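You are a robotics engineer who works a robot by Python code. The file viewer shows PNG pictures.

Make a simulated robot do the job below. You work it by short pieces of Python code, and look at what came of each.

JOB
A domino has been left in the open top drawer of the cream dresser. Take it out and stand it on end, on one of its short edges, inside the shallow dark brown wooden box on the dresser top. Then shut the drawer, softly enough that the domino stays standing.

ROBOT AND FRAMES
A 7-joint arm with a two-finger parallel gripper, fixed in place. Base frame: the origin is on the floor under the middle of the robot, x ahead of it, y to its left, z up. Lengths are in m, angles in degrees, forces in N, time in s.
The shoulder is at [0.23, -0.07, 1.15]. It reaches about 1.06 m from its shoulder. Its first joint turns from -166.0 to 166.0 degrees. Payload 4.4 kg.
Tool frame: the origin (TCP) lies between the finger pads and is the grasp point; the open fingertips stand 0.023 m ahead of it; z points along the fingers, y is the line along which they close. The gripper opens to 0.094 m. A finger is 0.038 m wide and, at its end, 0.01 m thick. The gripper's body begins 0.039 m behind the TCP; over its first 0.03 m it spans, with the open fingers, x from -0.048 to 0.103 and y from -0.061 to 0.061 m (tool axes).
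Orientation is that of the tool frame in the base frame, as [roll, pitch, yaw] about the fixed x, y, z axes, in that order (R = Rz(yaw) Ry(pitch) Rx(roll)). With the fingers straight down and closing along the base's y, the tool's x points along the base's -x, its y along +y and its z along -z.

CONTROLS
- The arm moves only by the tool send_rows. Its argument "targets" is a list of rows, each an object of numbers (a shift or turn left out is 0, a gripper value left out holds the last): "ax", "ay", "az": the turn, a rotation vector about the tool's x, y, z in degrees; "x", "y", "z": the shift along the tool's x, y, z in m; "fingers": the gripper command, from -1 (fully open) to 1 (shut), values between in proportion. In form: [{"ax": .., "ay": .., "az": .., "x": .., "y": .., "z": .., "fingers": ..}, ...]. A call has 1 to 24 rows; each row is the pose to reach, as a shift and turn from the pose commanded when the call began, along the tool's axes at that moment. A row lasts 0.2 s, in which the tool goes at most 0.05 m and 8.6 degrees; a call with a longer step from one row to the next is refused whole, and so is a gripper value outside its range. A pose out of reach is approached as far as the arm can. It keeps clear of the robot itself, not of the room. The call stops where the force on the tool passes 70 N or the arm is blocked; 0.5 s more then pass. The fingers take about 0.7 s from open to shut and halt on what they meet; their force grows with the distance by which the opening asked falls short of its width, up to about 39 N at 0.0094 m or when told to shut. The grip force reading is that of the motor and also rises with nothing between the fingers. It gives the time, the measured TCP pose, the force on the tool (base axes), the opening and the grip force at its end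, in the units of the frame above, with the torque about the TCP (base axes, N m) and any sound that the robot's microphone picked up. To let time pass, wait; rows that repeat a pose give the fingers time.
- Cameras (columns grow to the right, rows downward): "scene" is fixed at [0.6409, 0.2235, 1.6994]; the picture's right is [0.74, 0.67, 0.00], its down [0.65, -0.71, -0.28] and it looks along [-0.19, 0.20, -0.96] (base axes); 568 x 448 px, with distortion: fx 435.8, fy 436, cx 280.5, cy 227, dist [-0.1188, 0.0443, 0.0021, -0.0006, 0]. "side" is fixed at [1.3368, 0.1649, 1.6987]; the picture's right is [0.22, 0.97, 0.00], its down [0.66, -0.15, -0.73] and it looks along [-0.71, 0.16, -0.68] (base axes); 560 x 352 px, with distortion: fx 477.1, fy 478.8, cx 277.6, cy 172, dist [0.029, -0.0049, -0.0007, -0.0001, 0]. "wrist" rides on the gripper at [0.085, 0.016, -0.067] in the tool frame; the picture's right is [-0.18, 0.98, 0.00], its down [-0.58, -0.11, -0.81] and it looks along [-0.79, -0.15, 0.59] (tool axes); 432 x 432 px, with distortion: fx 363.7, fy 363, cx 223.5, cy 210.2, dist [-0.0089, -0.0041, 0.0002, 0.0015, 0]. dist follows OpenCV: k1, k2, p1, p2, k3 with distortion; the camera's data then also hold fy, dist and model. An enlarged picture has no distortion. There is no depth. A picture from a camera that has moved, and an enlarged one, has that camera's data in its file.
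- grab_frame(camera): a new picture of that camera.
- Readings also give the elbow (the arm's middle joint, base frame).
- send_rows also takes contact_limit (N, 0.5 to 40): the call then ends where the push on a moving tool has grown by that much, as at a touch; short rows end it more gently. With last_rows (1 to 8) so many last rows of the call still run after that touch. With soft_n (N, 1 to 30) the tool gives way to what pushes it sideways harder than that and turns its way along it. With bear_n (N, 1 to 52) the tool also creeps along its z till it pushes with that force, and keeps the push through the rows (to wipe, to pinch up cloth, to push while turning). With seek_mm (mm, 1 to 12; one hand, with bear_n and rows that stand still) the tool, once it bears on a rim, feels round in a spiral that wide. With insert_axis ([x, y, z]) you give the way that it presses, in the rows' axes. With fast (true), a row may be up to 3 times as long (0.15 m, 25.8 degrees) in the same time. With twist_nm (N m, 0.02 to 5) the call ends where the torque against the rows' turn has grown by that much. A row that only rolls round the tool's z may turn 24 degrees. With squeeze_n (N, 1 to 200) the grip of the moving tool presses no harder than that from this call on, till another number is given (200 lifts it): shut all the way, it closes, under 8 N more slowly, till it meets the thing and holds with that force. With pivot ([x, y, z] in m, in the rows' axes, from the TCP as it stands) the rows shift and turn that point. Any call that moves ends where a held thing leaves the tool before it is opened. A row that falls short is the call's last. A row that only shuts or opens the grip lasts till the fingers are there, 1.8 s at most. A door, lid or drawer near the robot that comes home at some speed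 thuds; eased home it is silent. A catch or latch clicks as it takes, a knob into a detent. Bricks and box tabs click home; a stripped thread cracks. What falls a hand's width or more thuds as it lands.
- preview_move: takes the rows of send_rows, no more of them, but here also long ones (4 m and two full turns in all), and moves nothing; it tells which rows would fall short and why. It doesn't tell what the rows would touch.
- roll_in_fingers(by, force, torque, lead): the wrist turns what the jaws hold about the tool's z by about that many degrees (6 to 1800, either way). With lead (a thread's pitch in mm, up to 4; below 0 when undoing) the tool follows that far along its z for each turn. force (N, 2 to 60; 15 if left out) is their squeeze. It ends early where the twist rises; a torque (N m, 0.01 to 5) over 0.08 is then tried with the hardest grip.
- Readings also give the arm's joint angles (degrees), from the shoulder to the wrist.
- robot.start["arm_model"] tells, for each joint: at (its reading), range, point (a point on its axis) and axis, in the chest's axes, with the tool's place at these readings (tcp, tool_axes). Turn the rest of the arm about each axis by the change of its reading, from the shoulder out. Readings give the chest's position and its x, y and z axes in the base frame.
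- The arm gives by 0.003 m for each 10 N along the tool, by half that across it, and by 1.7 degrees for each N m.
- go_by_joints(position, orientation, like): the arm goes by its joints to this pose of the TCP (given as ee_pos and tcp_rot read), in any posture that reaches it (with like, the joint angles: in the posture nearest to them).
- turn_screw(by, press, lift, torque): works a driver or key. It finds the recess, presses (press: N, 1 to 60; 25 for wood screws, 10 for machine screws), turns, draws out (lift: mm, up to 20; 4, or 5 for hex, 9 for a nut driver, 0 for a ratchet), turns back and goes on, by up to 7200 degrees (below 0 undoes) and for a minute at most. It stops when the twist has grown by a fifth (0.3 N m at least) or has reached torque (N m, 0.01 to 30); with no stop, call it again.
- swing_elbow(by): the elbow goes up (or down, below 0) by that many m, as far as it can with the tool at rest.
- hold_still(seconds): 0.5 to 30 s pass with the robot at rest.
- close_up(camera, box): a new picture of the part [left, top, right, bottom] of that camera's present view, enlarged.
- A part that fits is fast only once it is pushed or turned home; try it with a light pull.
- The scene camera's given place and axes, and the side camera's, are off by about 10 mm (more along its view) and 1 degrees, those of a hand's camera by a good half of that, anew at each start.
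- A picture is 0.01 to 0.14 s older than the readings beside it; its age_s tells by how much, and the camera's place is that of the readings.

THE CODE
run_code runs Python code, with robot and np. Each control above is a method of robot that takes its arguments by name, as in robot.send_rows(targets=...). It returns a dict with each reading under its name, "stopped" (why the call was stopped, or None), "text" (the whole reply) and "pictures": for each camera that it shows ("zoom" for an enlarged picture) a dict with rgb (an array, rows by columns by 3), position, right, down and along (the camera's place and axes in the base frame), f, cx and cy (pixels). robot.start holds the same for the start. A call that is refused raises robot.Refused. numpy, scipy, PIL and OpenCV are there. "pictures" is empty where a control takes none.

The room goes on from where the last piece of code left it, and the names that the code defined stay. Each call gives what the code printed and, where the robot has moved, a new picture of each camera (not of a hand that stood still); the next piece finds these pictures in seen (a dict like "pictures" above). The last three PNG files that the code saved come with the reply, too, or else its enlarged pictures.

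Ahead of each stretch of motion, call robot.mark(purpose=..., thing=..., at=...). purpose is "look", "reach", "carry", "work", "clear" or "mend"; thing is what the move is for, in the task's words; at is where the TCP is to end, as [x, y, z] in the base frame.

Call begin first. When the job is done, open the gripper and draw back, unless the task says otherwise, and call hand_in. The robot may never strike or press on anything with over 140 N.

Request:
begin()

```text
The code runs in /workdir/runs/start0.
t: 0.0
ee_pos: [0.4511, 0.2222, 1.1831]
tcp_rot: [180.0, -0.1, 180.0]
wrist_force: [0.1, -0.8, 0.5]
ft_torque: [0.02, 0.01, -0.05]
gripper_width: 0.0939
grasp_force: 0.0
joint angles: [-49.1, -0.6, 4.0, 134.1, 0.1, 46.5, 53.0]
elbow: [0.2544, -0.0405, 1.6174]
chest position: [0.2316, 0.0001, 1.1496]
chest axes: [[1.0, 0.0004, -0.001], [-0.0004, 1.0, -0.0001], [0.001, 0.0001, 1.0]]
at 0 s; pictures: scene, wrist, side
```

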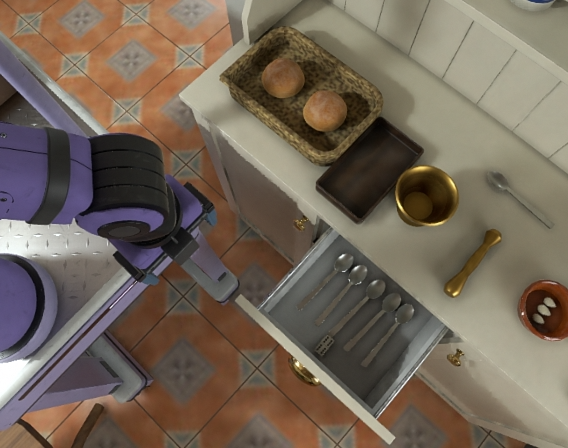

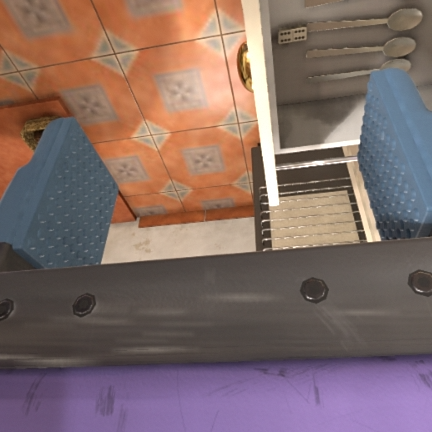

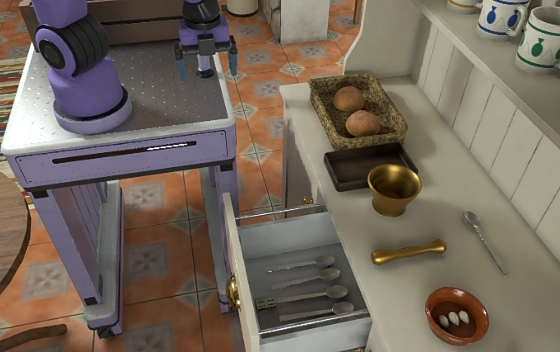

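```python
import cv2, json
from PIL import Image
print(robot.start.keys())
print({k:v for k,v in robot.start.items() if k not in('pictures',)})
for c,p in robot.start['pictures'].items():
    print(c,{k:(v if k!='rgb' else v.shape) for k,v in p.items()})
z1=robot.close_up(camera='scene',box=[285,305,365,385])
z2=robot.close_up(camera='side',box=[225,265,305,335])
z3=robot.close_up(camera='wrist',box=[235,0,335,100])
for z in (z1,z2,z3):
    print(z['text'])
    for c,p in z['pictures'].items():
        print(c,{k:(v if k!='rgb' else v.shape) for k,v in p.items()})
```

```text
dict_keys(['stopped', 'text', 't', 'ee_pos', 'tcp_rot', 'wrist_force', 'ft_torque', 'gripper_width', 'grasp_force', 'joint angles', 'elbow', 'chest position', 'chest axes', 'pictures', 'arm_model'])
{'stopped': None, 'text': 't: 0.0\nee_pos: [0.4511, 0.2222, 1.1831]\ntcp_rot: [180.0, -0.1, 180.0]\nwrist_force: [0.1, -0.8, 0.5]\nft_torque: [0.02, 0.01, -0.05]\ngripper_width: 0.0939\ngrasp_force: 0.0\njoint angles: [-49.1, -0.6, 4.0, 134.1, 0.1, 46.5, 53.0]\nelbow: [0.2544, -0.0405, 1.6174]\nchest position: [0.2316, 0.0001, 1.1496]\nchest axes: [[1.0, 0.0004, -0.001], [-0.0004, 1.0, -0.0001], [0.001, 0.0001, 1.0]]', 't': 0.0, 'ee_pos': [0.4511, 0.2222, 1.1831], 'tcp_rot': [180.0, -0.1, 180.0], 'wrist_force': [0.1, -0.8, 0.5], 'ft_torque': [0.02, 0.01, -0.05], 'gripper_width': 0.0939, 'grasp_force': 0.0, 'joint angles': [-49.1, -0.6, 4.0, 134.1, 0.1, 46.5, 53.0], 'elbow': [0.2544, -0.0405, 1.6174], 'chest position': [0.2316, 0.0001, 1.1496], 'chest axes': [[1.0, 0.0004, -0.001], [-0.0004, 1.0, -0.0001], [0.001, 0.0001, 1.0]], 'arm_model': {'at': [-49.06, -0.6, 4.0, 134.14, 0.05, 46.46, 52.99], 'range': [[-164.0, 164.0], [-84.0, 118.0], [-147.0, 147.0], [2.0, 147.0], [-164.0, 164.0], [-115.0, 115.0], [-172.0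, 172.0]], 'point': [[-0.0009, -0.0701, -0.1595], [-0.0011, -0.0701, 0.0005], [-0.0022, -0.0712, 0.1404], [0.0204, -0.0404, 0.4673], [0.0955, 0.0593, 0.4066], [0.2183, 0.2222, 0.213], [0.2184, 0.2222, 0.143]], 'axis': [[0.001, 0.0001, -1.0], [-0.7554, 0.6553, -0.0007], [-0.0079, -0.0081, 0.9999], [-0.7992, 0.6011, -0.0015], [0.4368, 0.5791, -0.6883], [-0.7988, 0.6016, -0.0008], [0.001, 0.0001, -1.0]], 'slides': [False, False, False, False, False, False, False], 'tcp': [0.2185, 0.2222, 0.036], 'tool_axes': [[-1.0, -0.0005, -0.001], [-0.0005, 1.0, 0.0001], [0.001, 0.0001, -1.0]]}}
scene {'position': array([0.6409, 0.2235, 1.6994]), 'right': array([0.7403, 0.6723, 0.    ]), 'down': array([ 0.646 , -0.7114, -0.2766]), 'along': array([-0.1859,  0.2047, -0.961 ]), 'f': 435.8, 'cx': 280.5, 'cy': 227.0, 'fy': 436.0, 'dist': array([-0.1188,  0.0443,  0.0021, -0.0006,  0.    ]), 'model': 'radial', 'age_s': 0.032, 'rgb': (448, 568, 3)}
wrist {'position': array([0.3658, 0.2385, 1.2514]), 'right': array([ 1.829e-01,  9.832e-01, -1.000e-04]), 'down': array([ 0.5833, -0.1084,  0.805 ]), 'along': array([ 0.7914, -0.1472, -0.5933]), 'f': 363.7, 'cx': 223.5, 'cy': 210.2, 'fy': 363.0, 'dist': array([-0.0089, -0.0041,  0.0002,  0.0015,  0.    ]), 'model': 'radial', 'age_s': 0.023, 'rgb': (432, 432, 3)}
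side {'position': array([1.3368, 0.1649, 1.6987]), 'right': array([0.2228, 0.9749, 0.    ]), 'down': array([ 0.6634, -0.1516, -0.7327]), 'along': array([-0.7143,  0.1633, -0.6805]), 'f': 477.1, 'cx': 277.6, 'cy': 172.0, 'fy': 478.8, 'dist': array([ 0.029 , -0.0049, -0.0007, -0.0001,  0.    ]), 'model': 'radial', 'age_s': 0.042, 'rgb': (352, 560, 3)}
5.41 times; it has an f, cx and cy of its own
zoom {'position': array([0.6409, 0.2235, 1.6994]), 'right': array([0.7403, 0.6723, 0.    ]), 'down': array([ 0.646 , -0.7114, -0.2766]), 'along': array([-0.1859,  0.2047, -0.961 ]), 'f': 2359.4, 'cx': 38.5, 'cy': -423.5, 'age_s': 0.032, 'rgb': (447, 568, 3)}
5.05 times; it has an f, cx and cy of its own
zoom {'position': array([1.3368, 0.1649, 1.6987]), 'right': array([0.2228, 0.9749, 0.    ]), 'down': array([ 0.6634, -0.1516, -0.7327]), 'along': array([-0.7143,  0.1633, -0.6805]), 'f': 2407.4, 'cx': 343.3, 'cy': -467.4, 'age_s': 0.042, 'rgb': (350, 560, 3)}
4.28 times; it has an f, cx and cy of its own
zoom {'position': array([0.3658, 0.2385, 1.2514]), 'right': array([ 1.829e-01,  9.832e-01, -1.000e-04]), 'down': array([ 0.5833, -0.1084,  0.805 ]), 'along': array([ 0.7914, -0.1472, -0.5933]), 'f': 1555.8, 'cx': -47.3, 'cy': 904.6, 'age_s': 0.023, 'rgb': (432, 432, 3)}
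at 0 s; pictures: 002_zoom.png, 003_zoom.png, 004_zoom.png
```

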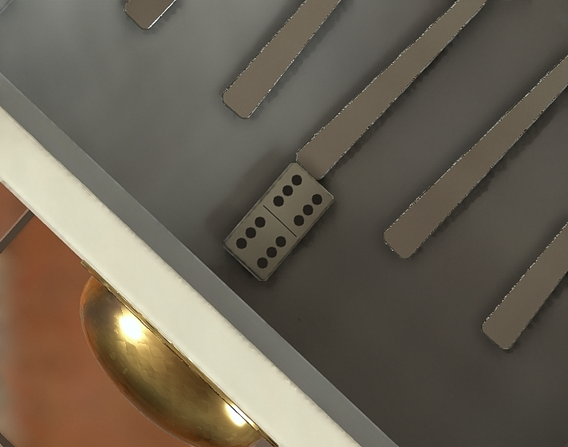

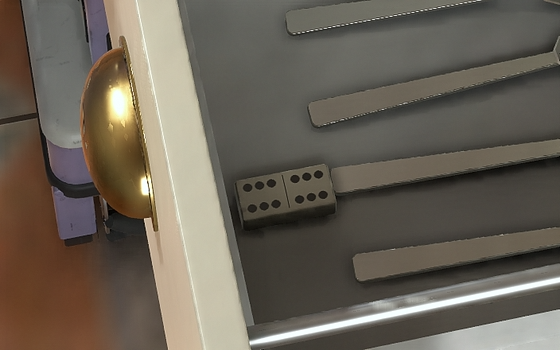

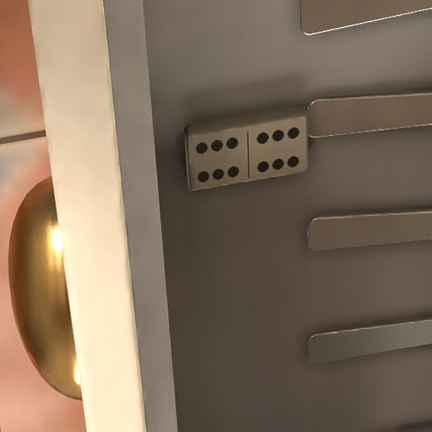

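```python
from scipy.spatial.transform import Rotation as Rot
np.set_printoptions(precision=4,suppress=True)
def ray(p,u,v):
    f=p['f'];fy=p.get('fy',f)
    if 'dist' in p:
        K=np.array([[f,0,p['cx']],[0,fy,p['cy']],[0,0,1.]])
        x,y=cv2.undistortPoints(np.array([[[u,v]]],float),K,np.array(p['dist'],float))[0,0]
    else: x,y=(u-p['cx'])/f,(v-p['cy'])/fy
    d=x*np.array(p['right'])+y*np.array(p['down'])+np.array(p['along'])
    return np.array(p['position'],float),d/np.linalg.norm(d)
def proj(p,X):
    X=np.array(X,float)-p['position']
    c=np.array([X@p['right'],X@p['down'],X@p['along']])
    f=p['f'];fy=p.get('fy',f)
    K=np.array([[f,0,p['cx']],[0,fy,p['cy']],[0,0,1.]])
    return cv2.projectPoints(c.reshape(1,3),np.zeros(3),np.zeros(3),K,np.array(p.get('dist',np.zeros(5)),float))[0].ravel()
def tri(*obs):
    A=np.zeros((3,3));b=np.zeros(3);rs=[ray(*o) for o in obs]
    for o,d in rs:
        M=np.eye(3)-np.outer(d,d);A+=M;b+=M@o
    X=np.linalg.solve(A,b)
    return X,np.array([np.linalg.norm(np.cross(X-o,d)) for o,d in rs])
def onz(p,u,v,z):
    o,d=ray(p,u,v);return o+d*(z-o[2])/d[2]
S0=robot.start['pictures']
Z1,Z2,Z3=[z['pictures']['zoom'] for z in (z1,z2,z3)]
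# top-face corners
for n,a,b,c in [('y- x-',(224,244),(235,179),(191,191)),('y- x+',(262,281),(241,220),(186,133)),('y+ x+',(334,198),(335,202),(307,113)),('y+ x-',(295,162),(329,164),(309,171))]:
    print(n,tri((Z1,*a),(Z2,*b),(Z3,*c)),tri((Z1,*a),(Z2,*b)))
def cu(cam,box):
    return robot.close_up(camera=cam,box=box)['pictures']['zoom']
A1=cu('scene',[220,215,460,448]);A2=cu('side',[205,180,385,352]);A3=cu('wrist',[215,0,432,217])
```

```text
y- x- (array([0.6966, 0.2689, 0.6719]), array([0.0103, 0.0118, 0.002 ])) (array([0.695 , 0.2684, 0.6676]), array([0.011, 0.011]))
y- x+ (array([0.7053, 0.2705, 0.6344]), array([0.0174, 0.0136, 0.0093])) (array([0.7166, 0.2675, 0.6658]), array([0.0114, 0.0114]))
y+ x+ (array([0.7058, 0.3181, 0.6349]), array([0.0174, 0.0134, 0.0093])) (array([0.7172, 0.3137, 0.6663]), array([0.0112, 0.0112]))
y+ x- (array([0.6973, 0.3146, 0.6707]), array([0.0101, 0.0109, 0.0017])) (array([0.6954, 0.3148, 0.6654]), array([0.0104, 0.0104]))
at 0 s; pictures: 005_zoom.png, 006_zoom.png, 007_zoom.png
```

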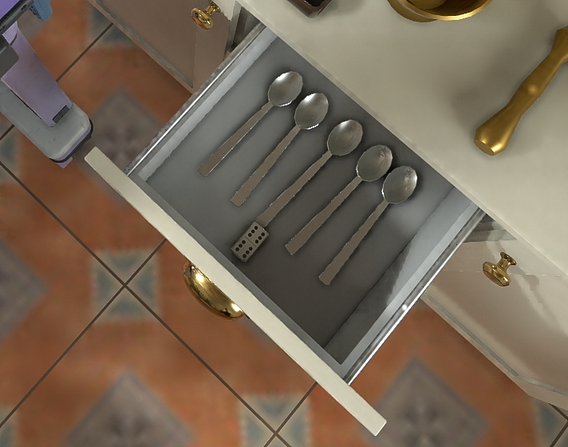

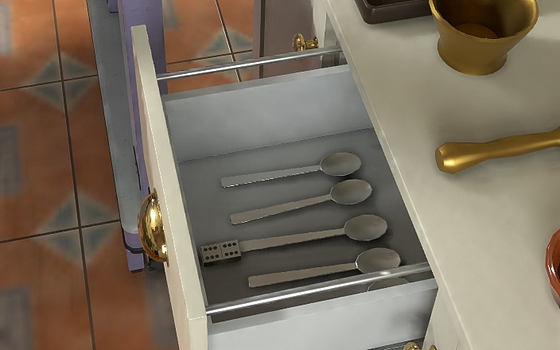

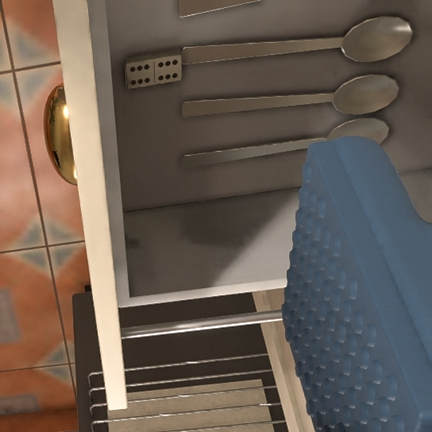

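```python
G1=cu('scene',[80,130,270,320]);G2=cu('side',[155,0,265,90]);B1=cu('scene',[305,110,465,235])
```

```text
at 0 s; pictures: 008_zoom.png, 009_zoom.png, 010_zoom.png
```

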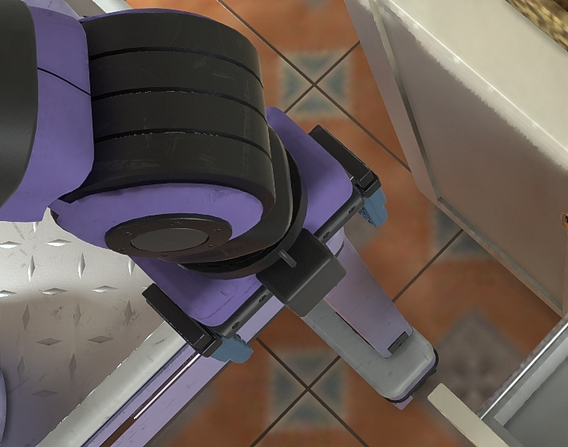

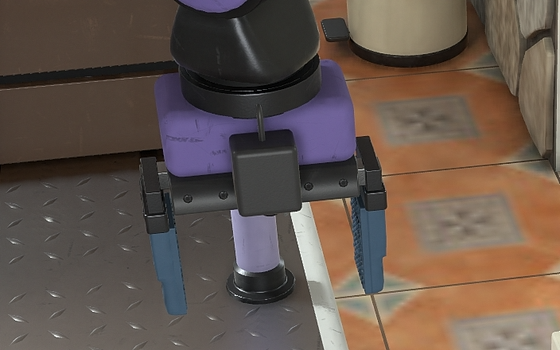

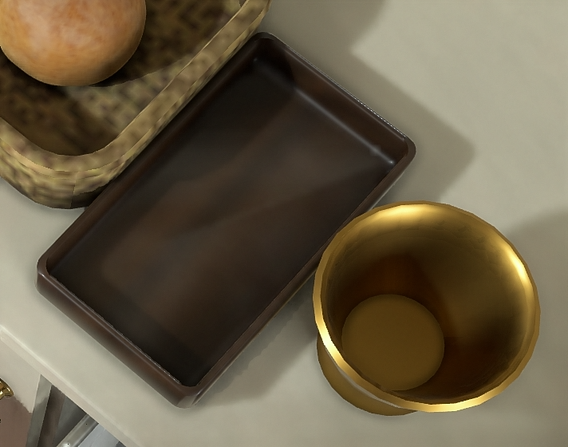

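```python
B2=cu('side',[305,130,435,220]);G3=cu('scene',[170,235,260,315]);A4=cu('side',[210,180,340,270])
```

```text
at 0 s; pictures: 011_zoom.png, 012_zoom.png, 013_zoom.png
```

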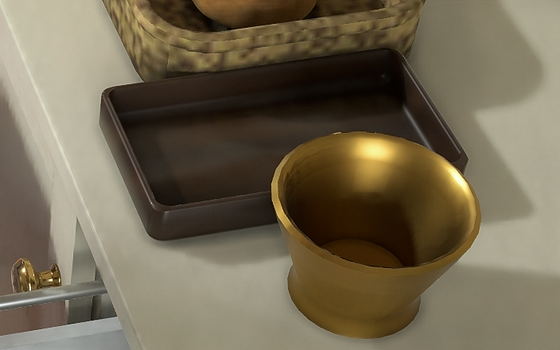

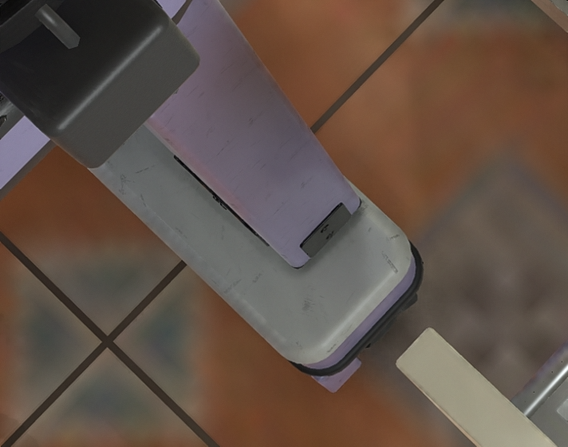

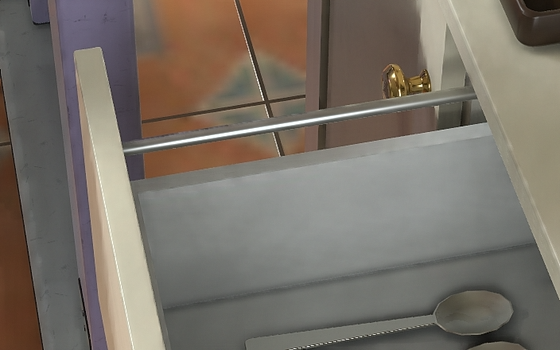

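```python
C1=cu('scene',[345,375,425,448]);C2=cu('side',[230,295,320,352]);C3=cu('wrist',[240,125,330,215])
```

```text
at 0 s; pictures: 014_zoom.png, 015_zoom.png, 016_zoom.png
```

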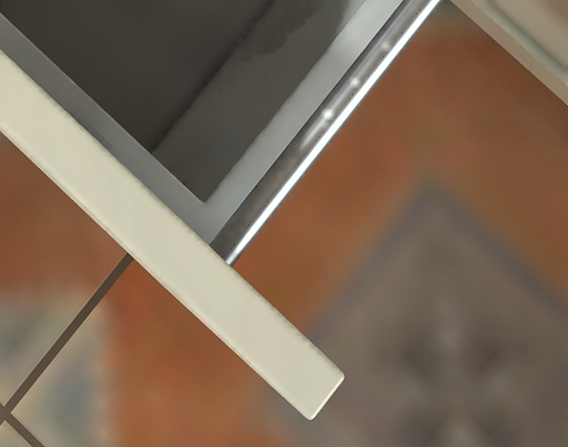

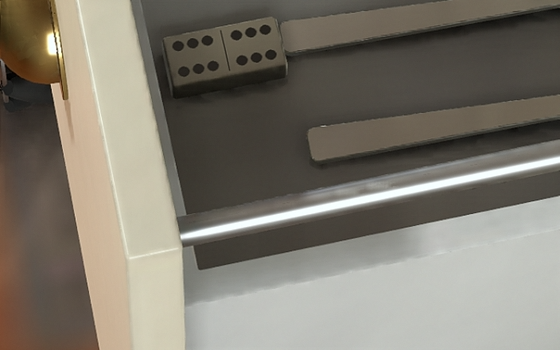

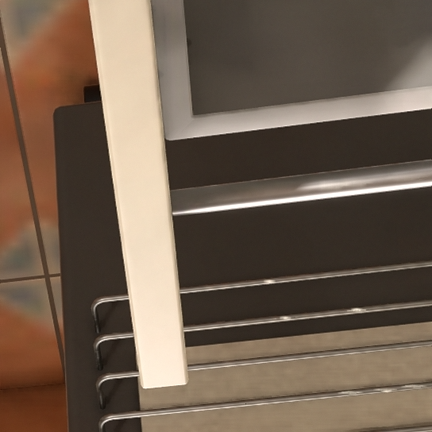

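```python
F1=cu('scene',[115,235,190,300]);F2=cu('scene',[165,175,240,240]);F3=cu('side',[165,30,255,88])
```

```text
at 0 s; pictures: 017_zoom.png, 018_zoom.png, 019_zoom.png
```

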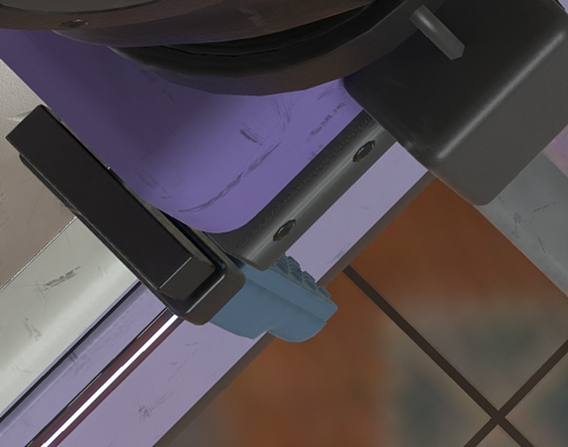

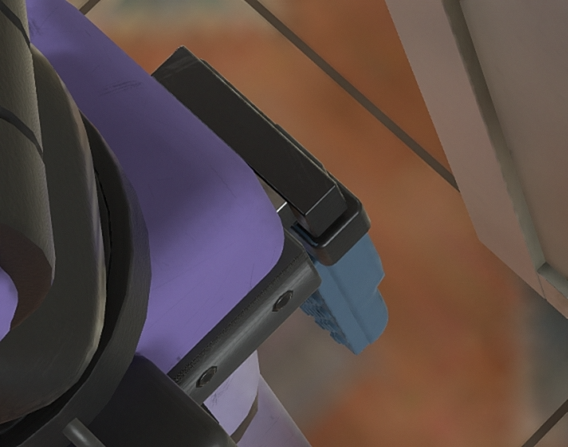

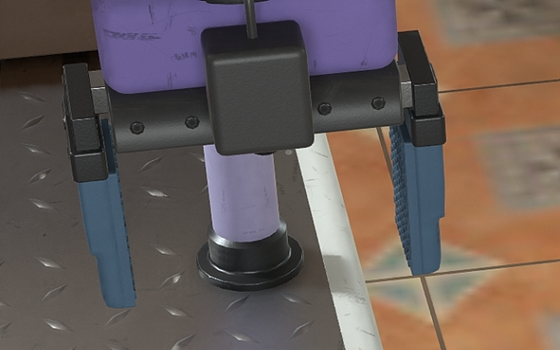

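```python
from scipy.optimize import least_squares
def Rof(rpy): return Rot.from_euler('xyz',rpy,degrees=True).as_matrix()
def camname(p):
    if np.allclose(p['position'],S0['scene']['position']):return 'scene'
    if np.allclose(p['position'],S0['side']['position']):return 'side'
    return 'wrist'
def corr(p,par):
    q=dict(p);M=np.array([p['right'],p['down'],p['along']]).T
    M2=M@Rot.from_rotvec(par[3:]).as_matrix()
    q['position']=np.array(p['position'])+M@par[:3]
    q['right'],q['down'],q['along']=M2.T
    return q
W0=S0['wrist']
feats={
'pip1':[(Z1,241,243),(Z2,247.5,187.5),(Z3,201.5,148)],   # y-,x-
'pip2':[(Z1,262.5,262.5),(Z2,252,208.5),(Z3,203,177)],   # y-,x+
'pip3':[(Z1,317,199.5),(Z2,323,194.5),(Z3,292.5,161.5)],
'pip4':[(Z1,296.5,180),(Z2,318,174.5),(Z3,293.5,132.5)],
'fr--':[(G3,397,364),(A4,74,50)],
'fr-+':[(G3,430,327),(A4,101,47)],
'fr+-':[(C1,311,420),(C2,128,259),(C3,141,388)],
'fr++':[(C1,345,377),(C2,181,247),(C3,188,384)],
'in+':[(C1,204,203),(C2,198,270),(C3,192,115)],
'sp4':[(Z1,394,249),(Z2,354,268),(Z3,307,234)],
'sp5':[(Z1,492,340),(Z3,307,349)],
'sp2':[(Z1,232,109),(Z2,310,115),(Z3,300,12)][:2],
'bx--':[(B1,37,267),(B2,102,91)],
'bx+-':[(B1,190,398),(B2,158,211)],
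'bx++':[(B1,416,146),(B2,468,160)],
'bx-+':[(B1,262,32),(B2,398,48)],
}
bolts=[[(F3,138,127),(F1,284,231)],[(F3,192,122),(F1,364,151)],[(F3,325,108),(F2,207,377)],[(F3,378,103),(F2,283,300)]]
wb=[(W0,2,309),(W0,84,305),(W0,314,290),(W0,421,283)]
P0=np.array(robot.start['ee_pos']);R0=Rof(robot.start['tcp_rot'])
cams=['scene','side','wrist']
def BA(feats,extra=None):
    names=list(feats)
    x0=np.concatenate([np.zeros(18),[0.025,0.042,0.023,-0.05]]+[tri(*feats[n])[0] for n in names])
    def res(x):
        par={c:x[6*i:6*i+6] for i,c in enumerate(cams)};r=[]
        for c in cams:
            s=0.6 if c=='wrist' else 1
            r+=list(par[c][:3]/(s*np.array([.007,.007,.012])))+list(par[c][3:]/(s*np.radians(.7)))
        def ob(p,u,v,X,sg=1.5): return list((proj(corr(p,par[camname(p)]),X)-[u,v])/sg)
        a,b1,b2,zz=x[18:22]
        for o,w,y in zip(bolts,wb,[-b1,-b2,b2,b1]):
            for p,u,v in o: r+=ob(p,u,v,P0+R0@[-a,y,zz],2)
            r+=ob(*w,P0+R0@[a,y,zz],2)
        for i,n in enumerate(names):
            for p,u,v in feats[n]: r+=ob(p,u,v,x[22+3*i:25+3*i],3 if n.startswith('bx') else 1.5)
        for p,u,v,X,sg in (extra or []): r+=ob(p,u,v,X,sg)
        return np.array(r)
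    s=least_squares(res,x0)
    return {c:s.x[6*i:6*i+6] for i,c in enumerate(cams)},s.x[18:22],{n:s.x[22+3*i:25+3*i] for i,n in enumerate(names)},s
extra=[(F3,136,305,P0+R0@[-0.014,-0.047,0.023],8),(F3,413,274,P0+R0@[-0.014,0.047,0.023],8),(F1,337,307,P0+R0@[-0.014,-0.047,0.023],15),(F2,357,354,P0+R0@[-0.014,0.047,0.023],15)]
par,bp,pts,s=BA(feats,extra)
print(s.cost,bp)
for c in cams: print(c,par[c][:3],np.degrees(par[c][3:]))
for n in pts: print(n,pts[n])
print(s.fun.round(1))
```

```text
7.733316004391758 [ 0.0221  0.0392  0.0215 -0.0467]
scene [-0.0049  0.0027 -0.0022] [-0.1368 -0.5285 -0.1419]
side [ 0.0006 -0.001   0.0033] [-0.1544  0.284  -0.5121]
wrist [ 0.0014  0.0053 -0.0011] [ 0.0684 -0.2875 -0.3776]
pip1 [0.6953 0.2728 0.6522]
pip2 [0.7073 0.2728 0.6522]
pip3 [0.7073 0.3081 0.6523]
pip4 [0.6956 0.3084 0.6521]
fr-- [0.5075 0.2225 0.8619]
fr-+ [0.5069 0.2395 0.8603]
fr+- [0.8924 0.2222 0.8628]
fr++ [0.8924 0.2389 0.8633]
in+ [0.8505 0.2514 0.7663]
sp4 [0.7451 0.3152 0.6437]
sp5 [0.8006 0.315  0.6428]
sp2 [0.6555 0.3128 0.6429]
bx-- [0.4739 0.4894 0.9126]
bx+- [0.587  0.4892 0.9121]
bx++ [0.5864 0.6917 0.9146]
bx-+ [0.4741 0.6924 0.9127]
[-0.7  0.4 -0.2 -0.2 -0.8 -0.2  0.1 -0.1  0.3 -0.2  0.4 -0.7  0.3  1.3
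 -0.1  0.2 -0.7 -0.9 -0.5  0.1  0.2 -0.3  0.3  0.6  0.1 -0.1 -0.1  0.3
 -0.1  0.   0.   0.2 -0.1 -0.3 -0.4 -0.1  0.5 -0.  -0.1  0.4  0.4 -0.3
  0.5 -0.1  0.  -0.2 -0.4 -0.2  0.3  0.1  0.1 -0.2 -0.3 -0.1  0.1 -0.
 -0.1  0.   0.  -0.   0.3  0.   0.3 -0.2 -0.4 -0.1  0.  -0.  -0.1  0.
  0.1 -0.1 -0.2  0.   0.3  0.1 -0.6 -0.1  0.5 -0.2  0.3 -0.2  0.3 -0.1
 -0.8 -0.  -0.4  0.1  0.4  0.  -0.   0.1 -1.1 -0.2 -0.1  0.6  0.8  0.6
 -0.3  0.4  0.5 -0.  -0.   0.   0.  -0.  -0.2  0.2  0.3 -0.1  0.2 -0.2
 -0.3  0.1 -0.2  0.2  0.2 -0.1  0.4 -0.4 -0.6  0.3  0.1 -0.3 -0.3 -0.2
 -0.2 -0.5 -0.6 -0.2]
at 0 s; pictures: none, as the robot has not moved
```

```python
def C(p): return corr(p,par[camname(p)])
H1=cu('wrist',[0,105,175,280]);H2=cu('wrist',[250,60,432,250]);H3=cu('side',[248,285,288,320])
```

```text
at 0 s; pictures: 020_zoom.png, 021_zoom.png, 022_zoom.png
```

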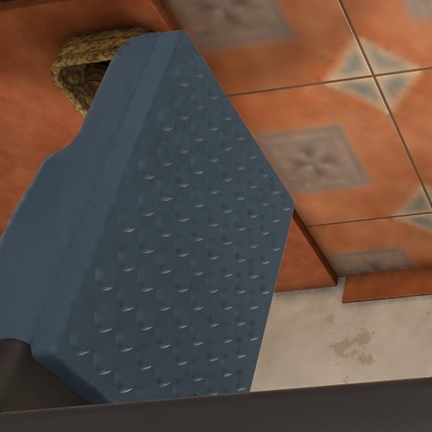

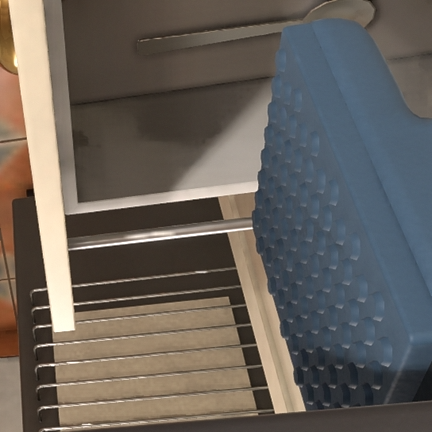

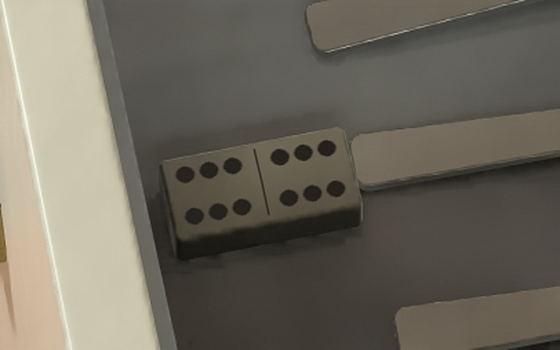

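```python
def onplane(p,u,v,P,n):
    o,d=ray(p,u,v);P=np.array(P,float);n=np.array(n,float);return o+d*((P-o)@n)/(d@n)
for p,y,uvs in [(H1,-0.047,[(184,31),(294,208),(250,390),(58,358),(110,403)]),(H2,0.047,[(283,27),(253,225),(305,410),(410,335),(375,405)])]:
    for uv in uvs:
        X=onplane(C(p),*uv,P0+R0@[0,y,0],R0[:,1]);print(uv,R0.T@(X-P0))
print('domino top')
for uv in [(161,160),(175,236),(359,203),(345,127)]: print(onz(C(H3),*uv,0.652))
for uv in [(224,244),(262,281),(334,198),(295,162)]: print(onz(C(Z1),*uv,0.652))
print('bottom edge',[onplane(C(H3),*uv,[0.7135,0,0],[1,0,0]) for uv in [(180,259),(358,226)]])
print('box outer bottom',tri((C(B1),183,407),(C(B2),157,240)))
zt=0.882
for uv in [(0,328),(130,447)]: print('edge scene',onz(C(B1),*uv,zt))
for uv in [(0,8),(135,350)]: print('edge side',onz(C(B2),*uv,zt))
print('corner',tri((C(S0['scene']),179,95),(C(S0['side']),280,87)))
print('mortar rim c',tri((C(B1),426,306),(C(B2),376,204)))
M=tri((C(B1),426,306),(C(B2),376,204))[0]
for uv in [(313,290),(345,228),(420,201),(539,315),(440,412)]: print(onz(C(B1),*uv,M[2]))
K1=cu('scene',[210,15,400,175]);K2=cu('side',[295,60,435,170]);K3=cu('scene',[275,205,355,270])
```

```text
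(184, 31) [ 0.0145 -0.047   0.0233]
(294, 208) [-0.0224 -0.047   0.0222]
(250, 390) [-0.0219 -0.047  -0.0123]
(58, 358) [ 0.0145 -0.047  -0.0277]
(110, 403) [ 0.0051 -0.047  -0.0281]
(283, 27) [0.0162 0.047  0.021 ]
(253, 225) [-0.0195  0.047   0.0207]
(305, 410) [-0.0203  0.047  -0.0135]
(410, 335) [ 0.0168  0.047  -0.0281]
(375, 405) [ 0.0036  0.047  -0.0275]
domino top
[0.6901 0.2678 0.652 ]
[0.7116 0.2672 0.652 ]
[0.7123 0.313  0.652 ]
[0.6908 0.3143 0.652 ]
[0.6901 0.2672 0.652 ]
[0.712  0.2668 0.652 ]
[0.7123 0.3134 0.652 ]
[0.6902 0.3135 0.652 ]
bottom edge [array([0.7135, 0.2679, 0.6444]), array([0.7135, 0.3126, 0.6436])]
box outer bottom (array([0.5857, 0.4917, 0.8855]), array([0.0006, 0.0006]))
edge scene [0.4767 0.4575 0.882 ]
edge scene [0.5784 0.4538 0.882 ]
edge side [0.3395 0.4569 0.882 ]
edge side [0.6653 0.4534 0.882 ]
corner (array([0.1081, 0.4586, 0.8792]), array([0.0006, 0.0006]))
mortar rim c (array([0.6495, 0.5961, 0.9562]), array([0.0004, 0.0004]))
[0.5999 0.5635 0.9562]
[0.5905 0.6029 0.9562]
[0.6106 0.6425 0.9562]
[0.6964 0.6325 0.9562]
[0.6902 0.5548 0.9562]
at 0 s; pictures: 023_zoom.png, 024_zoom.png, 025_zoom.png
```

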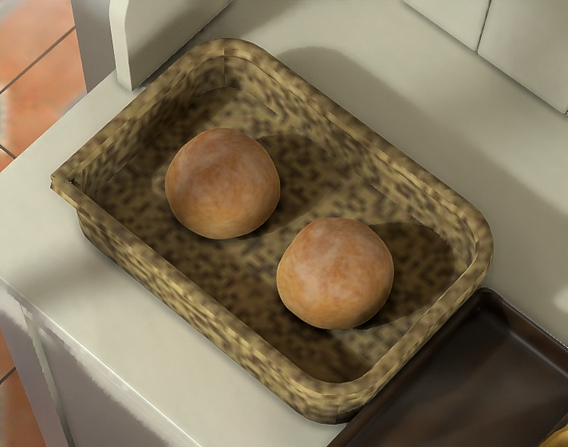

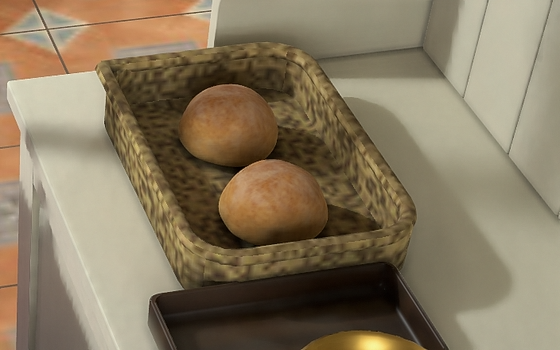

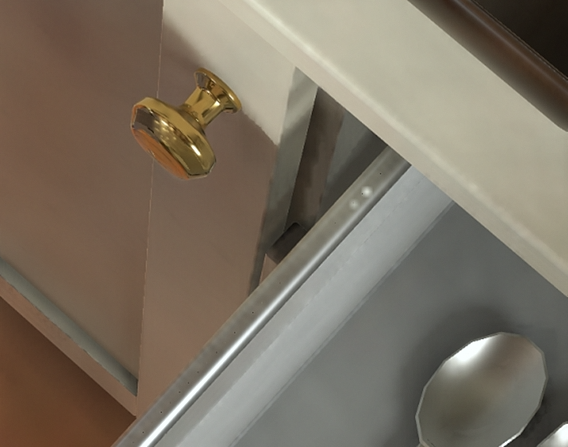

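```python
extra=[(F3,136,305,P0+R0@[-0.0185,-0.047,0.0225],6),(F3,413,274,P0+R0@[-0.0185,0.047,0.0225],6),(F1,337,307,P0+R0@[-0.0185,-0.047,0.0225],10),(F2,357,354,P0+R0@[-0.0185,0.047,0.0225],10),
 (H1,184,31,P0+R0@[0.0185,-0.047,0.0225],6),(H1,294,208,P0+R0@[-0.0185,-0.047,0.0225],6),(H2,283,27,P0+R0@[0.0185,0.047,0.0225],6),(H2,253,225,P0+R0@[-0.0185,0.047,0.0225],6)]
par,bp,pts,s=BA(feats,extra)
print(s.cost,bp,s.fun[-16:].round(1))
for c in cams: print(c,par[c][:3],np.degrees(par[c][3:]))
for n in pts: print(n,pts[n])
print('basket corner',tri((C(K1),51,180),(C(K2),97,67)))
zb=tri((C(K1),51,180),(C(K2),97,67))[0][2]
for uv in [(372,400),(430,335),(490,268)]: print(onz(C(K1),*uv,zb))
print('roll',tri((C(K1),335,273),(C(K2),273,205)))
print('knob door',tri((C(K3),218,92),(C(A4),426,83)))
print('handle',tri((C(Z1),82,261),(C(Z2),121,37)),tri((C(A1),186,259),(C(A2),153,189)),tri((C(A1),246,314),(C(A2),167,264)))
AM=robot.start['arm_model'];CH=np.array(robot.start['chest position']);CA=np.array(robot.start['chest axes']).T
def fk(q):
    R=np.eye(3);t=np.zeros(3);P=[];A=[]
    for i in range(7):
        a=np.array(AM['axis'][i]);a=a/np.linalg.norm(a);p=np.array(AM['point'][i])
        P.append(CH+CA@(R@p+t));A.append(CA@R@a)
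        Ri=Rot.from_rotvec(a*np.radians(q[i]-AM['at'][i])).as_matrix()
        t=t+R@(p-Ri@p);R=R@Ri
    return CH+CA@(R@np.array(AM['tcp'])+t),CA@R@np.array(AM['tool_axes']).T,np.array(P),np.array(A)
def ik(P,R,q0):
    q=np.array(q0,float)
    for _ in range(100):
        p,r,J,A=fk(q)
        e=np.concatenate([P-p,Rot.from_matrix(R@r.T).as_rotvec()])
        if np.linalg.norm(e)<1e-6:break
        Jm=np.array([np.concatenate([np.cross(A[i],p-J[i]),A[i]]) for i in range(7)]).T
        q+=np.degrees(Jm.T@np.linalg.solve(Jm@Jm.T+1e-5*np.eye(6),e))
    return q
def Rt(a): # tool x toward +y; a>0 wrist leans to +y
    a=np.radians(a);z=np.array([0,-np.sin(a),-np.cos(a)]);x=np.array([0,np.cos(a),-np.sin(a)]);return np.array([x,np.cross(z,x),z]).T
q0=np.array(robot.start['joint angles']);print(fk(q0)[:2])
def sim(q,Pa,Ra,Pb,Rb,n=10,pr=True):
    rv=Rot.from_matrix(Rb@Ra.T).as_rotvec()
    for i in range(1,n+1):
        q=ik(np.array(Pa)+(np.array(Pb)-Pa)*i/n,Rot.from_rotvec(rv*i/n).as_matrix()@Ra,q)
        if pr and (i%(n//5)==0): J=fk(q)[2];print(q.round(0),'elb',J[3].round(3),'wr',J[5].round(3))
    print();return q
q=sim(q0,P0,R0,[0.70,0.30,0.92],Rt(15))
q=sim(q,[0.70,0.30,0.92],Rt(15),[0.70,0.30,0.672],Rt(32))
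q=sim(q,[0.70,0.30,0.672],Rt(32),[0.70,0.30,0.95],Rt(0))
q=sim(q,[0.70,0.30,0.95],Rt(0),[0.53,0.59,1.0],Rt(-58))
q=sim(q,[0.53,0.59,1.0],Rt(-58),[0.53,0.59,0.925],Rt(-58))
```

```text
7.511846321760633 [ 0.0257  0.0391  0.0215 -0.0466] [ 0.  -0.3 -0.2 -0.3  0.1 -0.2 -0.4  0.  -0.6  0.  -0.1 -0.6 -0.3  0.
 -0.4  0.4]
scene [-0.0009  0.007  -0.0004] [ 0.0522 -0.7417 -0.0269]
side [ 0.0001 -0.0021  0.0039] [-0.3226  0.3156 -0.4471]
wrist [ 0.0007  0.0032 -0.0035] [ 0.0037 -0.3227 -0.4074]
pip1 [0.6952 0.2724 0.6476]
pip2 [0.7072 0.2724 0.6477]
pip3 [0.7072 0.3079 0.6477]
pip4 [0.6955 0.3082 0.6474]
fr-- [0.5085 0.2224 0.8599]
fr-+ [0.5078 0.2393 0.8582]
fr+- [0.8928 0.2217 0.8606]
fr++ [0.8928 0.2384 0.8611]
in+ [0.8508 0.2509 0.7633]
sp4 [0.7451 0.3149 0.6392]
sp5 [0.8004 0.3146 0.6393]
sp2 [0.6554 0.3126 0.6383]
bx-- [0.4754 0.4893 0.9105]
bx+- [0.5885 0.4888 0.9104]
bx++ [0.588  0.6912 0.9125]
bx-+ [0.4757 0.6923 0.9103]
basket corner (array([0.1747, 0.5284, 0.9292]), array([0.0012, 0.0012]))
[0.4776 0.5542 0.9292]
[0.4754 0.6227 0.9292]
[0.4732 0.6957 0.9292]
roll (array([0.3836, 0.6247, 0.9103]), array([0.0001, 0.0001]))
knob door (array([0.4785, 0.4672, 0.7434]), array([0.0001, 0.0001]))
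handle (array([0.6495, 0.2207, 0.7265]), array([0.0002, 0.0002])) (array([0.6547, 0.2194, 0.733 ]), array([0.0002, 0.0002])) (array([0.7465, 0.2205, 0.7175]), array([0.0007, 0.0007]))
(array([0.4499, 0.2228, 1.1856]), array([[-1.    , -0.0008, -0.0005],
       [-0.0008,  1.    ,  0.0004],
       [ 0.0005,  0.0004, -1.    ]]))
[-48.  10.   2. 131.  -5.  40.  72.] elb [0.309 0.02  1.603] wr [0.495 0.246 1.307]
[-50.  20.  -3. 126.  -9.  36.  90.] elb [0.358 0.081 1.575] wr [0.542 0.271 1.254]
[-53.  30.  -9. 120.  -7.  35. 105.] elb [0.399 0.14  1.533] wr [0.591 0.297 1.2  ]
[-54.  40. -13. 111.  -3.  37. 117.] elb [0.435 0.192 1.48 ] wr [0.644 0.322 1.145]
[-54.  50. -17. 100.   3.  41. 129.] elb [0.468 0.233 1.417] wr [0.7   0.346 1.091]

[-55.  56. -18.  98.   2.  40. 131.] elb [0.477 0.259 1.375] wr [0.7   0.356 1.038]
[-56.  63. -19.  94.   2.  40. 133.] elb [0.483 0.281 1.33 ] wr [0.7   0.366 0.985]
[-57.  69. -19.  90.   2.  41. 135.] elb [0.487 0.299 1.28 ] wr [0.7   0.375 0.931]
[-58.  76. -20.  85.   1.  43. 138.] elb [0.489 0.312 1.228] wr [0.7   0.385 0.877]
[-58.  82. -21.  78.   1.  46. 140.] elb [0.489 0.319 1.173] wr [0.7   0.394 0.822]

[-57.  74. -19.  87.   2.  40. 136.] elb [0.495 0.306 1.242] wr [0.7   0.376 0.887]
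[-54.  66. -17.  93.   3.  36. 133.] elb [0.498 0.281 1.306] wr [0.7   0.358 0.95 ]
[-51.  58. -14.  99.   4.  33. 129.] elb [0.5   0.248 1.364] wr [0.7   0.339 1.011]
[-47.  50. -10. 103.   6.  31. 125.] elb [0.497 0.208 1.416] wr [0.7  0.32 1.07]
[-43.  43.  -6. 106.   8.  31. 121.] elb [0.491 0.165 1.46 ] wr [0.7   0.3   1.127]

[-39.  42.   4. 108.  15.  23. 118.] elb [0.495 0.148 1.469] wr [0.666 0.322 1.133]
[-33.  43.  17. 109.  22.  14. 114.] elb [0.513 0.129 1.466] wr [0.632 0.346 1.133]
[-26.  47.  32. 110.  25.   3. 109.] elb [0.549 0.109 1.443] wr [0.598 0.373 1.125]
[-20.  55.  47. 109.  23.  -9. 107.] elb [0.594 0.098 1.392] wr [0.564 0.404 1.112]
[-19.  66.  58. 107.  15. -19. 106.] elb [0.629 0.106 1.321] wr [0.53  0.44  1.094]

[-19.  68.  58. 106.  14. -20. 105.] elb [0.634 0.108 1.307] wr [0.53  0.44  1.079]
[-19.  70.  58. 106.  13. -21. 105.] elb [0.639 0.11  1.292] wr [0.53  0.44  1.064]
[-19.  71.  58. 106.  12. -22. 105.] elb [0.643 0.112 1.278] wr [0.53  0.44  1.049]
[-19.  73.  58. 105.  11. -22. 104.] elb [0.646 0.113 1.263] wr [0.53  0.44  1.034]
[-19.  75.  57. 105.   9. -23. 104.] elb [0.649 0.115 1.249] wr [0.53  0.44  1.019]
at 0 s; pictures: none, as the robot has not moved
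```

```python
W1=cu('scene',[0,100,240,300])
_,_,J,A=fk(q0)
def circ(c,a,r,n=40):
    a=a/np.linalg.norm(a);u=np.cross(a,[0.1,0.2,1]);u/=np.linalg.norm(u);v=np.cross(a,u)
    return [c+r*(np.cos(t)*u+np.sin(t)*v) for t in np.linspace(0,2*np.pi,n)]
def draw(p,lines,name,sc=2):
    im=cv2.resize(p['rgb'],None,fx=sc,fy=sc,interpolation=cv2.INTER_CUBIC);pc=C(p)
    for L,col in lines:
        uv=np.array([(proj(pc,X)+.5)*sc-.5 for X in L])
        cv2.polylines(im,[np.round(uv*16).astype(np.int32)],False,col,1,cv2.LINE_AA,4)
    Image.fromarray(im).save(name)
L=[(circ(J[5]+k*A[5],A[5],0.042),(255,0,0)) for k in(-0.045,0,0.045)]
L+=[(circ(J[5]-k*A[4],A[4],0.042),(0,255,0)) for k in(0.08,0.13)]
L+=[(circ(P0+R0@[0,0,-k],R0[:,2],0.04),(0,255,255)) for k in(0.09,)]
draw(W1,L,'o.png')
for n,a,b in [('box top corner y-',(F1,430,160),(F3,207,62)),('box low corner y-',(F1,478,205),(F3,218,153)),('low y+',(G3,199,62),(F3,313,146))]:
    X=tri((C(a[0]),*a[1:]),(C(b[0]),*b[1:]));print(n,R0.T@(X[0]-P0),X[1])
```

```text
box top corner y- [-0.0449 -0.015  -0.0769] [0.0005 0.0005]
box low corner y- [-0.0456 -0.0152 -0.0458] [0.0001 0.0001]
low y+ [-0.0458  0.0147 -0.0449] [0.0002 0.0002]
at 0 s; pictures: o.png
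```

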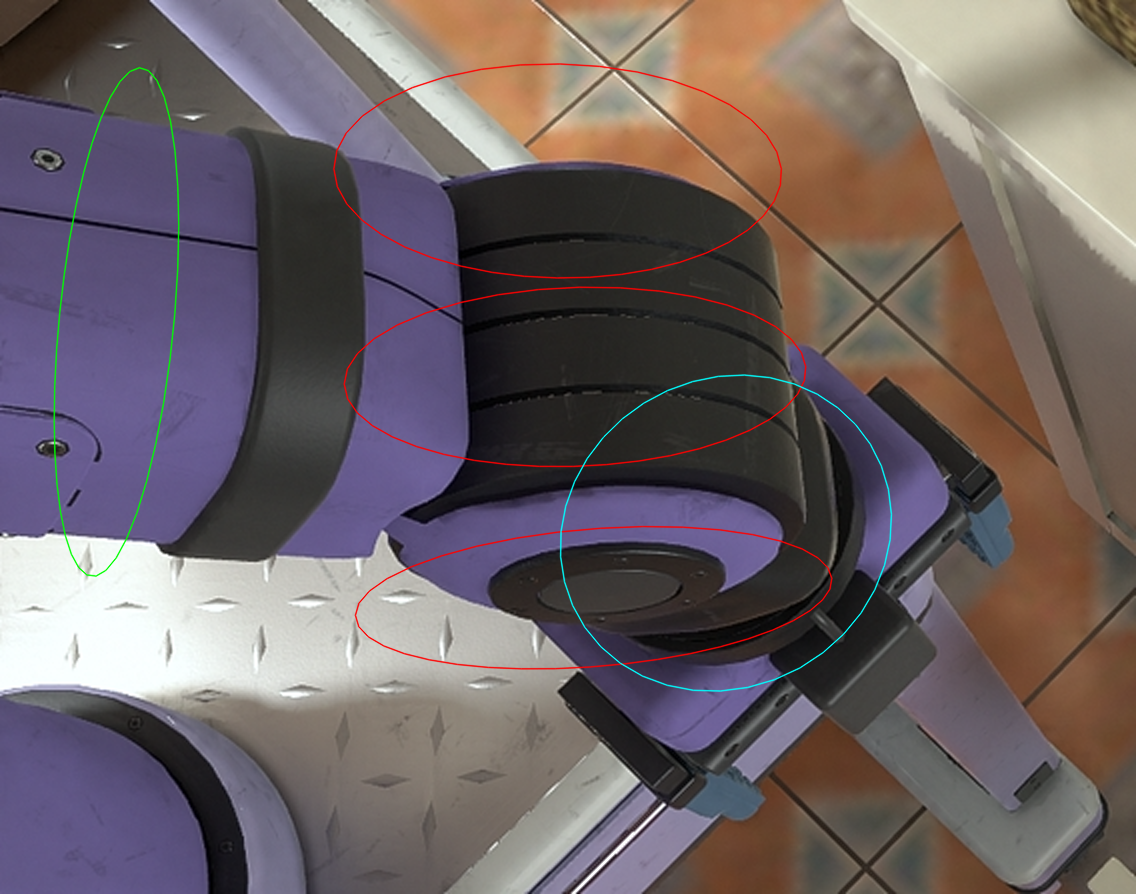

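```python
from scipy.interpolate import PchipInterpolator
st={'P':P0.copy(),'R':R0.copy(),'f':-1.0,'r':robot.start}
def fing(w): return 1-2*w/0.094
def mkrows(Ps,Rs,fs=None):
    rows=[]
    for i,(P,R) in enumerate(zip(Ps,Rs)):
        d=st['R'].T@(np.array(P)-st['P']);a=np.degrees(Rot.from_matrix(st['R'].T@R).as_rotvec())
        r=dict(x=d[0],y=d[1],z=d[2],ax=a[0],ay=a[1],az=a[2])
        if fs is not None: r['fingers']=fs[i]
        rows.append({k:float(v) for k,v in r.items()})
    return rows
def bez(cp,t):
    cp=[np.array(c,float) for c in cp]
    while len(cp)>1: cp=[a*(1-t)+b*t for a,b in zip(cp[:-1],cp[1:])]
    return cp[0]
def ease(t): t=np.clip(t,0,1);return 0.35*t+0.65*t*t*(3-2*t)
def path(cp,R1,n,w=None,rspan=(0,1)):
    rv=Rot.from_matrix(R1@st['R'].T).as_rotvec();Ps=[];Rs=[];fs=[]
    for i in range(1,n+1):
        t=i/n;Ps.append(bez([st['P']]+list(cp),ease(t)))
        Rs.append(Rot.from_rotvec(rv*ease((t-rspan[0])/(rspan[1]-rspan[0]))).as_matrix()@st['R'])
        if w is not None: fs.append(st['f']+(fing(w)-st['f'])*min(1,2*t))
    return Ps,Rs,(fs or None)
def show(r): print(r['text'])
def go(Ps,Rs,fs=None,**k):
    r=robot.send_rows(targets=mkrows(Ps,Rs,fs),**k);show(r)
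    if r['stopped']: st['P']=np.array(r['ee_pos']);st['R']=Rof(r['tcp_rot'])
    else: st['P']=np.array(Ps[-1],float);st['R']=Rs[-1]
    if fs is not None: st['f']=fs[-1]
    st['r']=r;return r
tgt=[0.701,0.29,0.925]
pl=path([[0.62,0.27,1.16],[0.701,0.29,1.04],tgt],Rt(22),16,w=0.048)
pv=robot.preview_move(targets=mkrows(*pl));print(pv['text'])
```

```text
every row is in reach
at 0 s; pictures: scene, wrist, side
```

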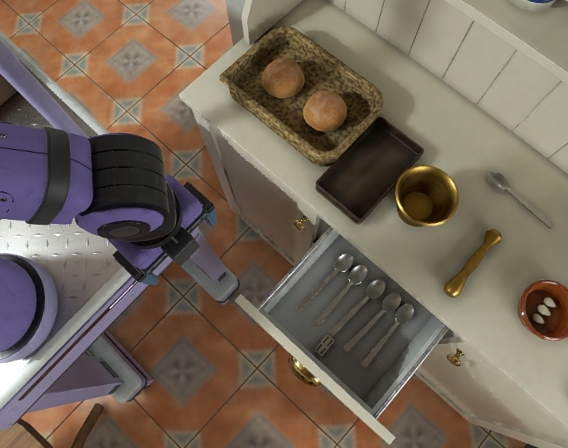

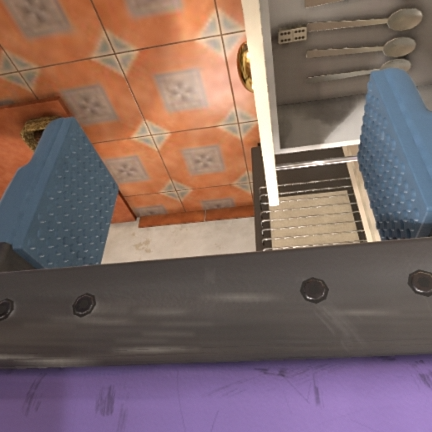

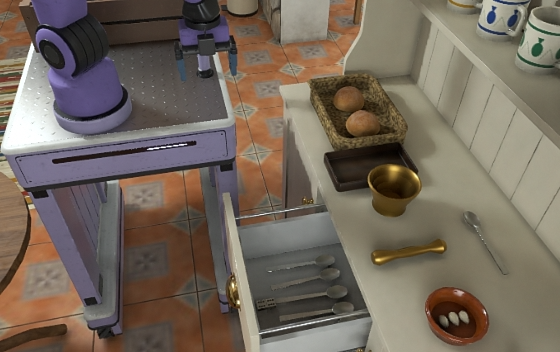

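```python
robot.mark(purpose='reach',thing='domino',at=tgt)
r1=go(*pl)
S1={c:robot.grab_frame(camera=c)['pictures'][c] for c in cams}
uv=proj(C(S1['side']),np.array(r1['ee_pos'])+[0,0.04,0.04]);print(uv)
D1=cu('side',[int(uv[0]-70),int(uv[1]-45),int(uv[0]+70),int(uv[1]+45)])
uv=proj(C(S1['scene']),np.array(r1['ee_pos'])+[0,0.03,0.03]);print(uv)
D2=cu('scene',[int(uv[0]-65),int(uv[1]-55),int(uv[0]+65),int(uv[1]+55)])
```

```text
t: 4.2
ee_pos: [0.7002, 0.2909, 0.9272]
tcp_rot: [-180.0, 22.0, 89.9]
wrist_force: [-0.6, -0.1, -0.5]
ft_torque: [-0.01, 0.02, -0.02]
gripper_width: 0.0477
grasp_force: 0.1
joint angles: [-56.5, 51.3, -19.8, 99.0, -1.2, 46.4, 132.7]
elbow: [0.4573, 0.2436, 1.4096]
joints allow a turn about the tool's z of: [90.0, -350.0]
chest position: [0.232, 0.0006, 1.1495]
chest axes: [[1.0, 0.0, -0.0013], [0.0, 1.0, -0.0006], [0.0013, 0.0006, 1.0]]
[284.3748 213.8109]
[352.1241 327.8337]
at 4 s; pictures: scene, wrist, side, 033_zoom.png, 034_zoom.png
```

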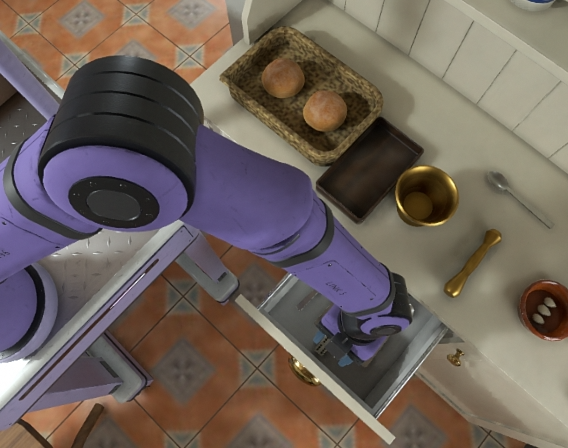

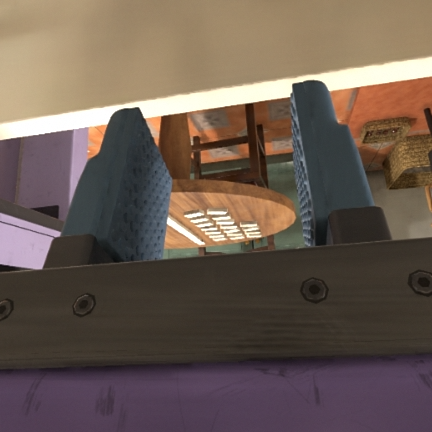

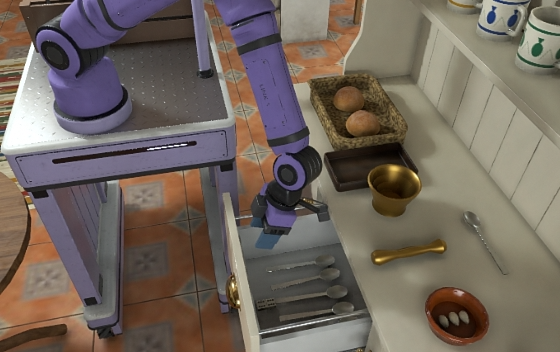

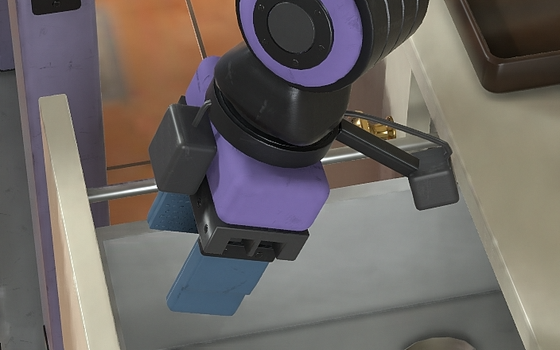

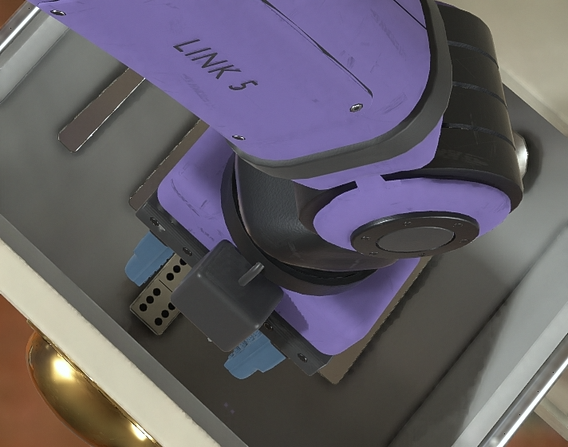

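```python
g=robot.grab_frame(camera='wrist');print(g.keys(),g['text'])
def camM(p): return np.array([p['right'],p['down'],p['along']]).T
Rtc=R0.T@camM(W0);ptc=R0.T@(W0['position']-P0);print(ptc)
def toolpose(p):
    R=Rot.from_matrix(camM(p)@Rtc.T).as_matrix();return p['position']-R@ptc,R
P1,R1=toolpose(g['pictures']['wrist']);print(P1,Rot.from_matrix(R1).as_euler('xyz',degrees=True))
def pads(P,R,w):
    return [([P+R@[x,y,z] for x,z in[(.0185,-.028),(.0185,.0225),(-.0185,.0225),(-.0185,-.028)]],(255,255,0)) for y in(-w/2,w/2)]+[([P+R@[x,y,z] for x,z in[(.0185,.01),(.0185,.0225),(-.0185,.0225),(-.0185,.01)]],(255,0,0)) for y in(-w/2-.01,w/2+.01)]
D3=cu('side',[240,205,310,255])
draw(D3,pads(P1,R1,0.0477),'a.png');draw(D2,pads(P1,R1,0.0477),'b.png')
```

```text
dict_keys(['stopped', 'text', 'taken', 'pictures']) taken
[ 0.0854  0.0163 -0.0682]
[0.6983 0.2898 0.9266] [-179.9584   22.0283   89.8154]
at 4 s; pictures: a.png, b.png
```

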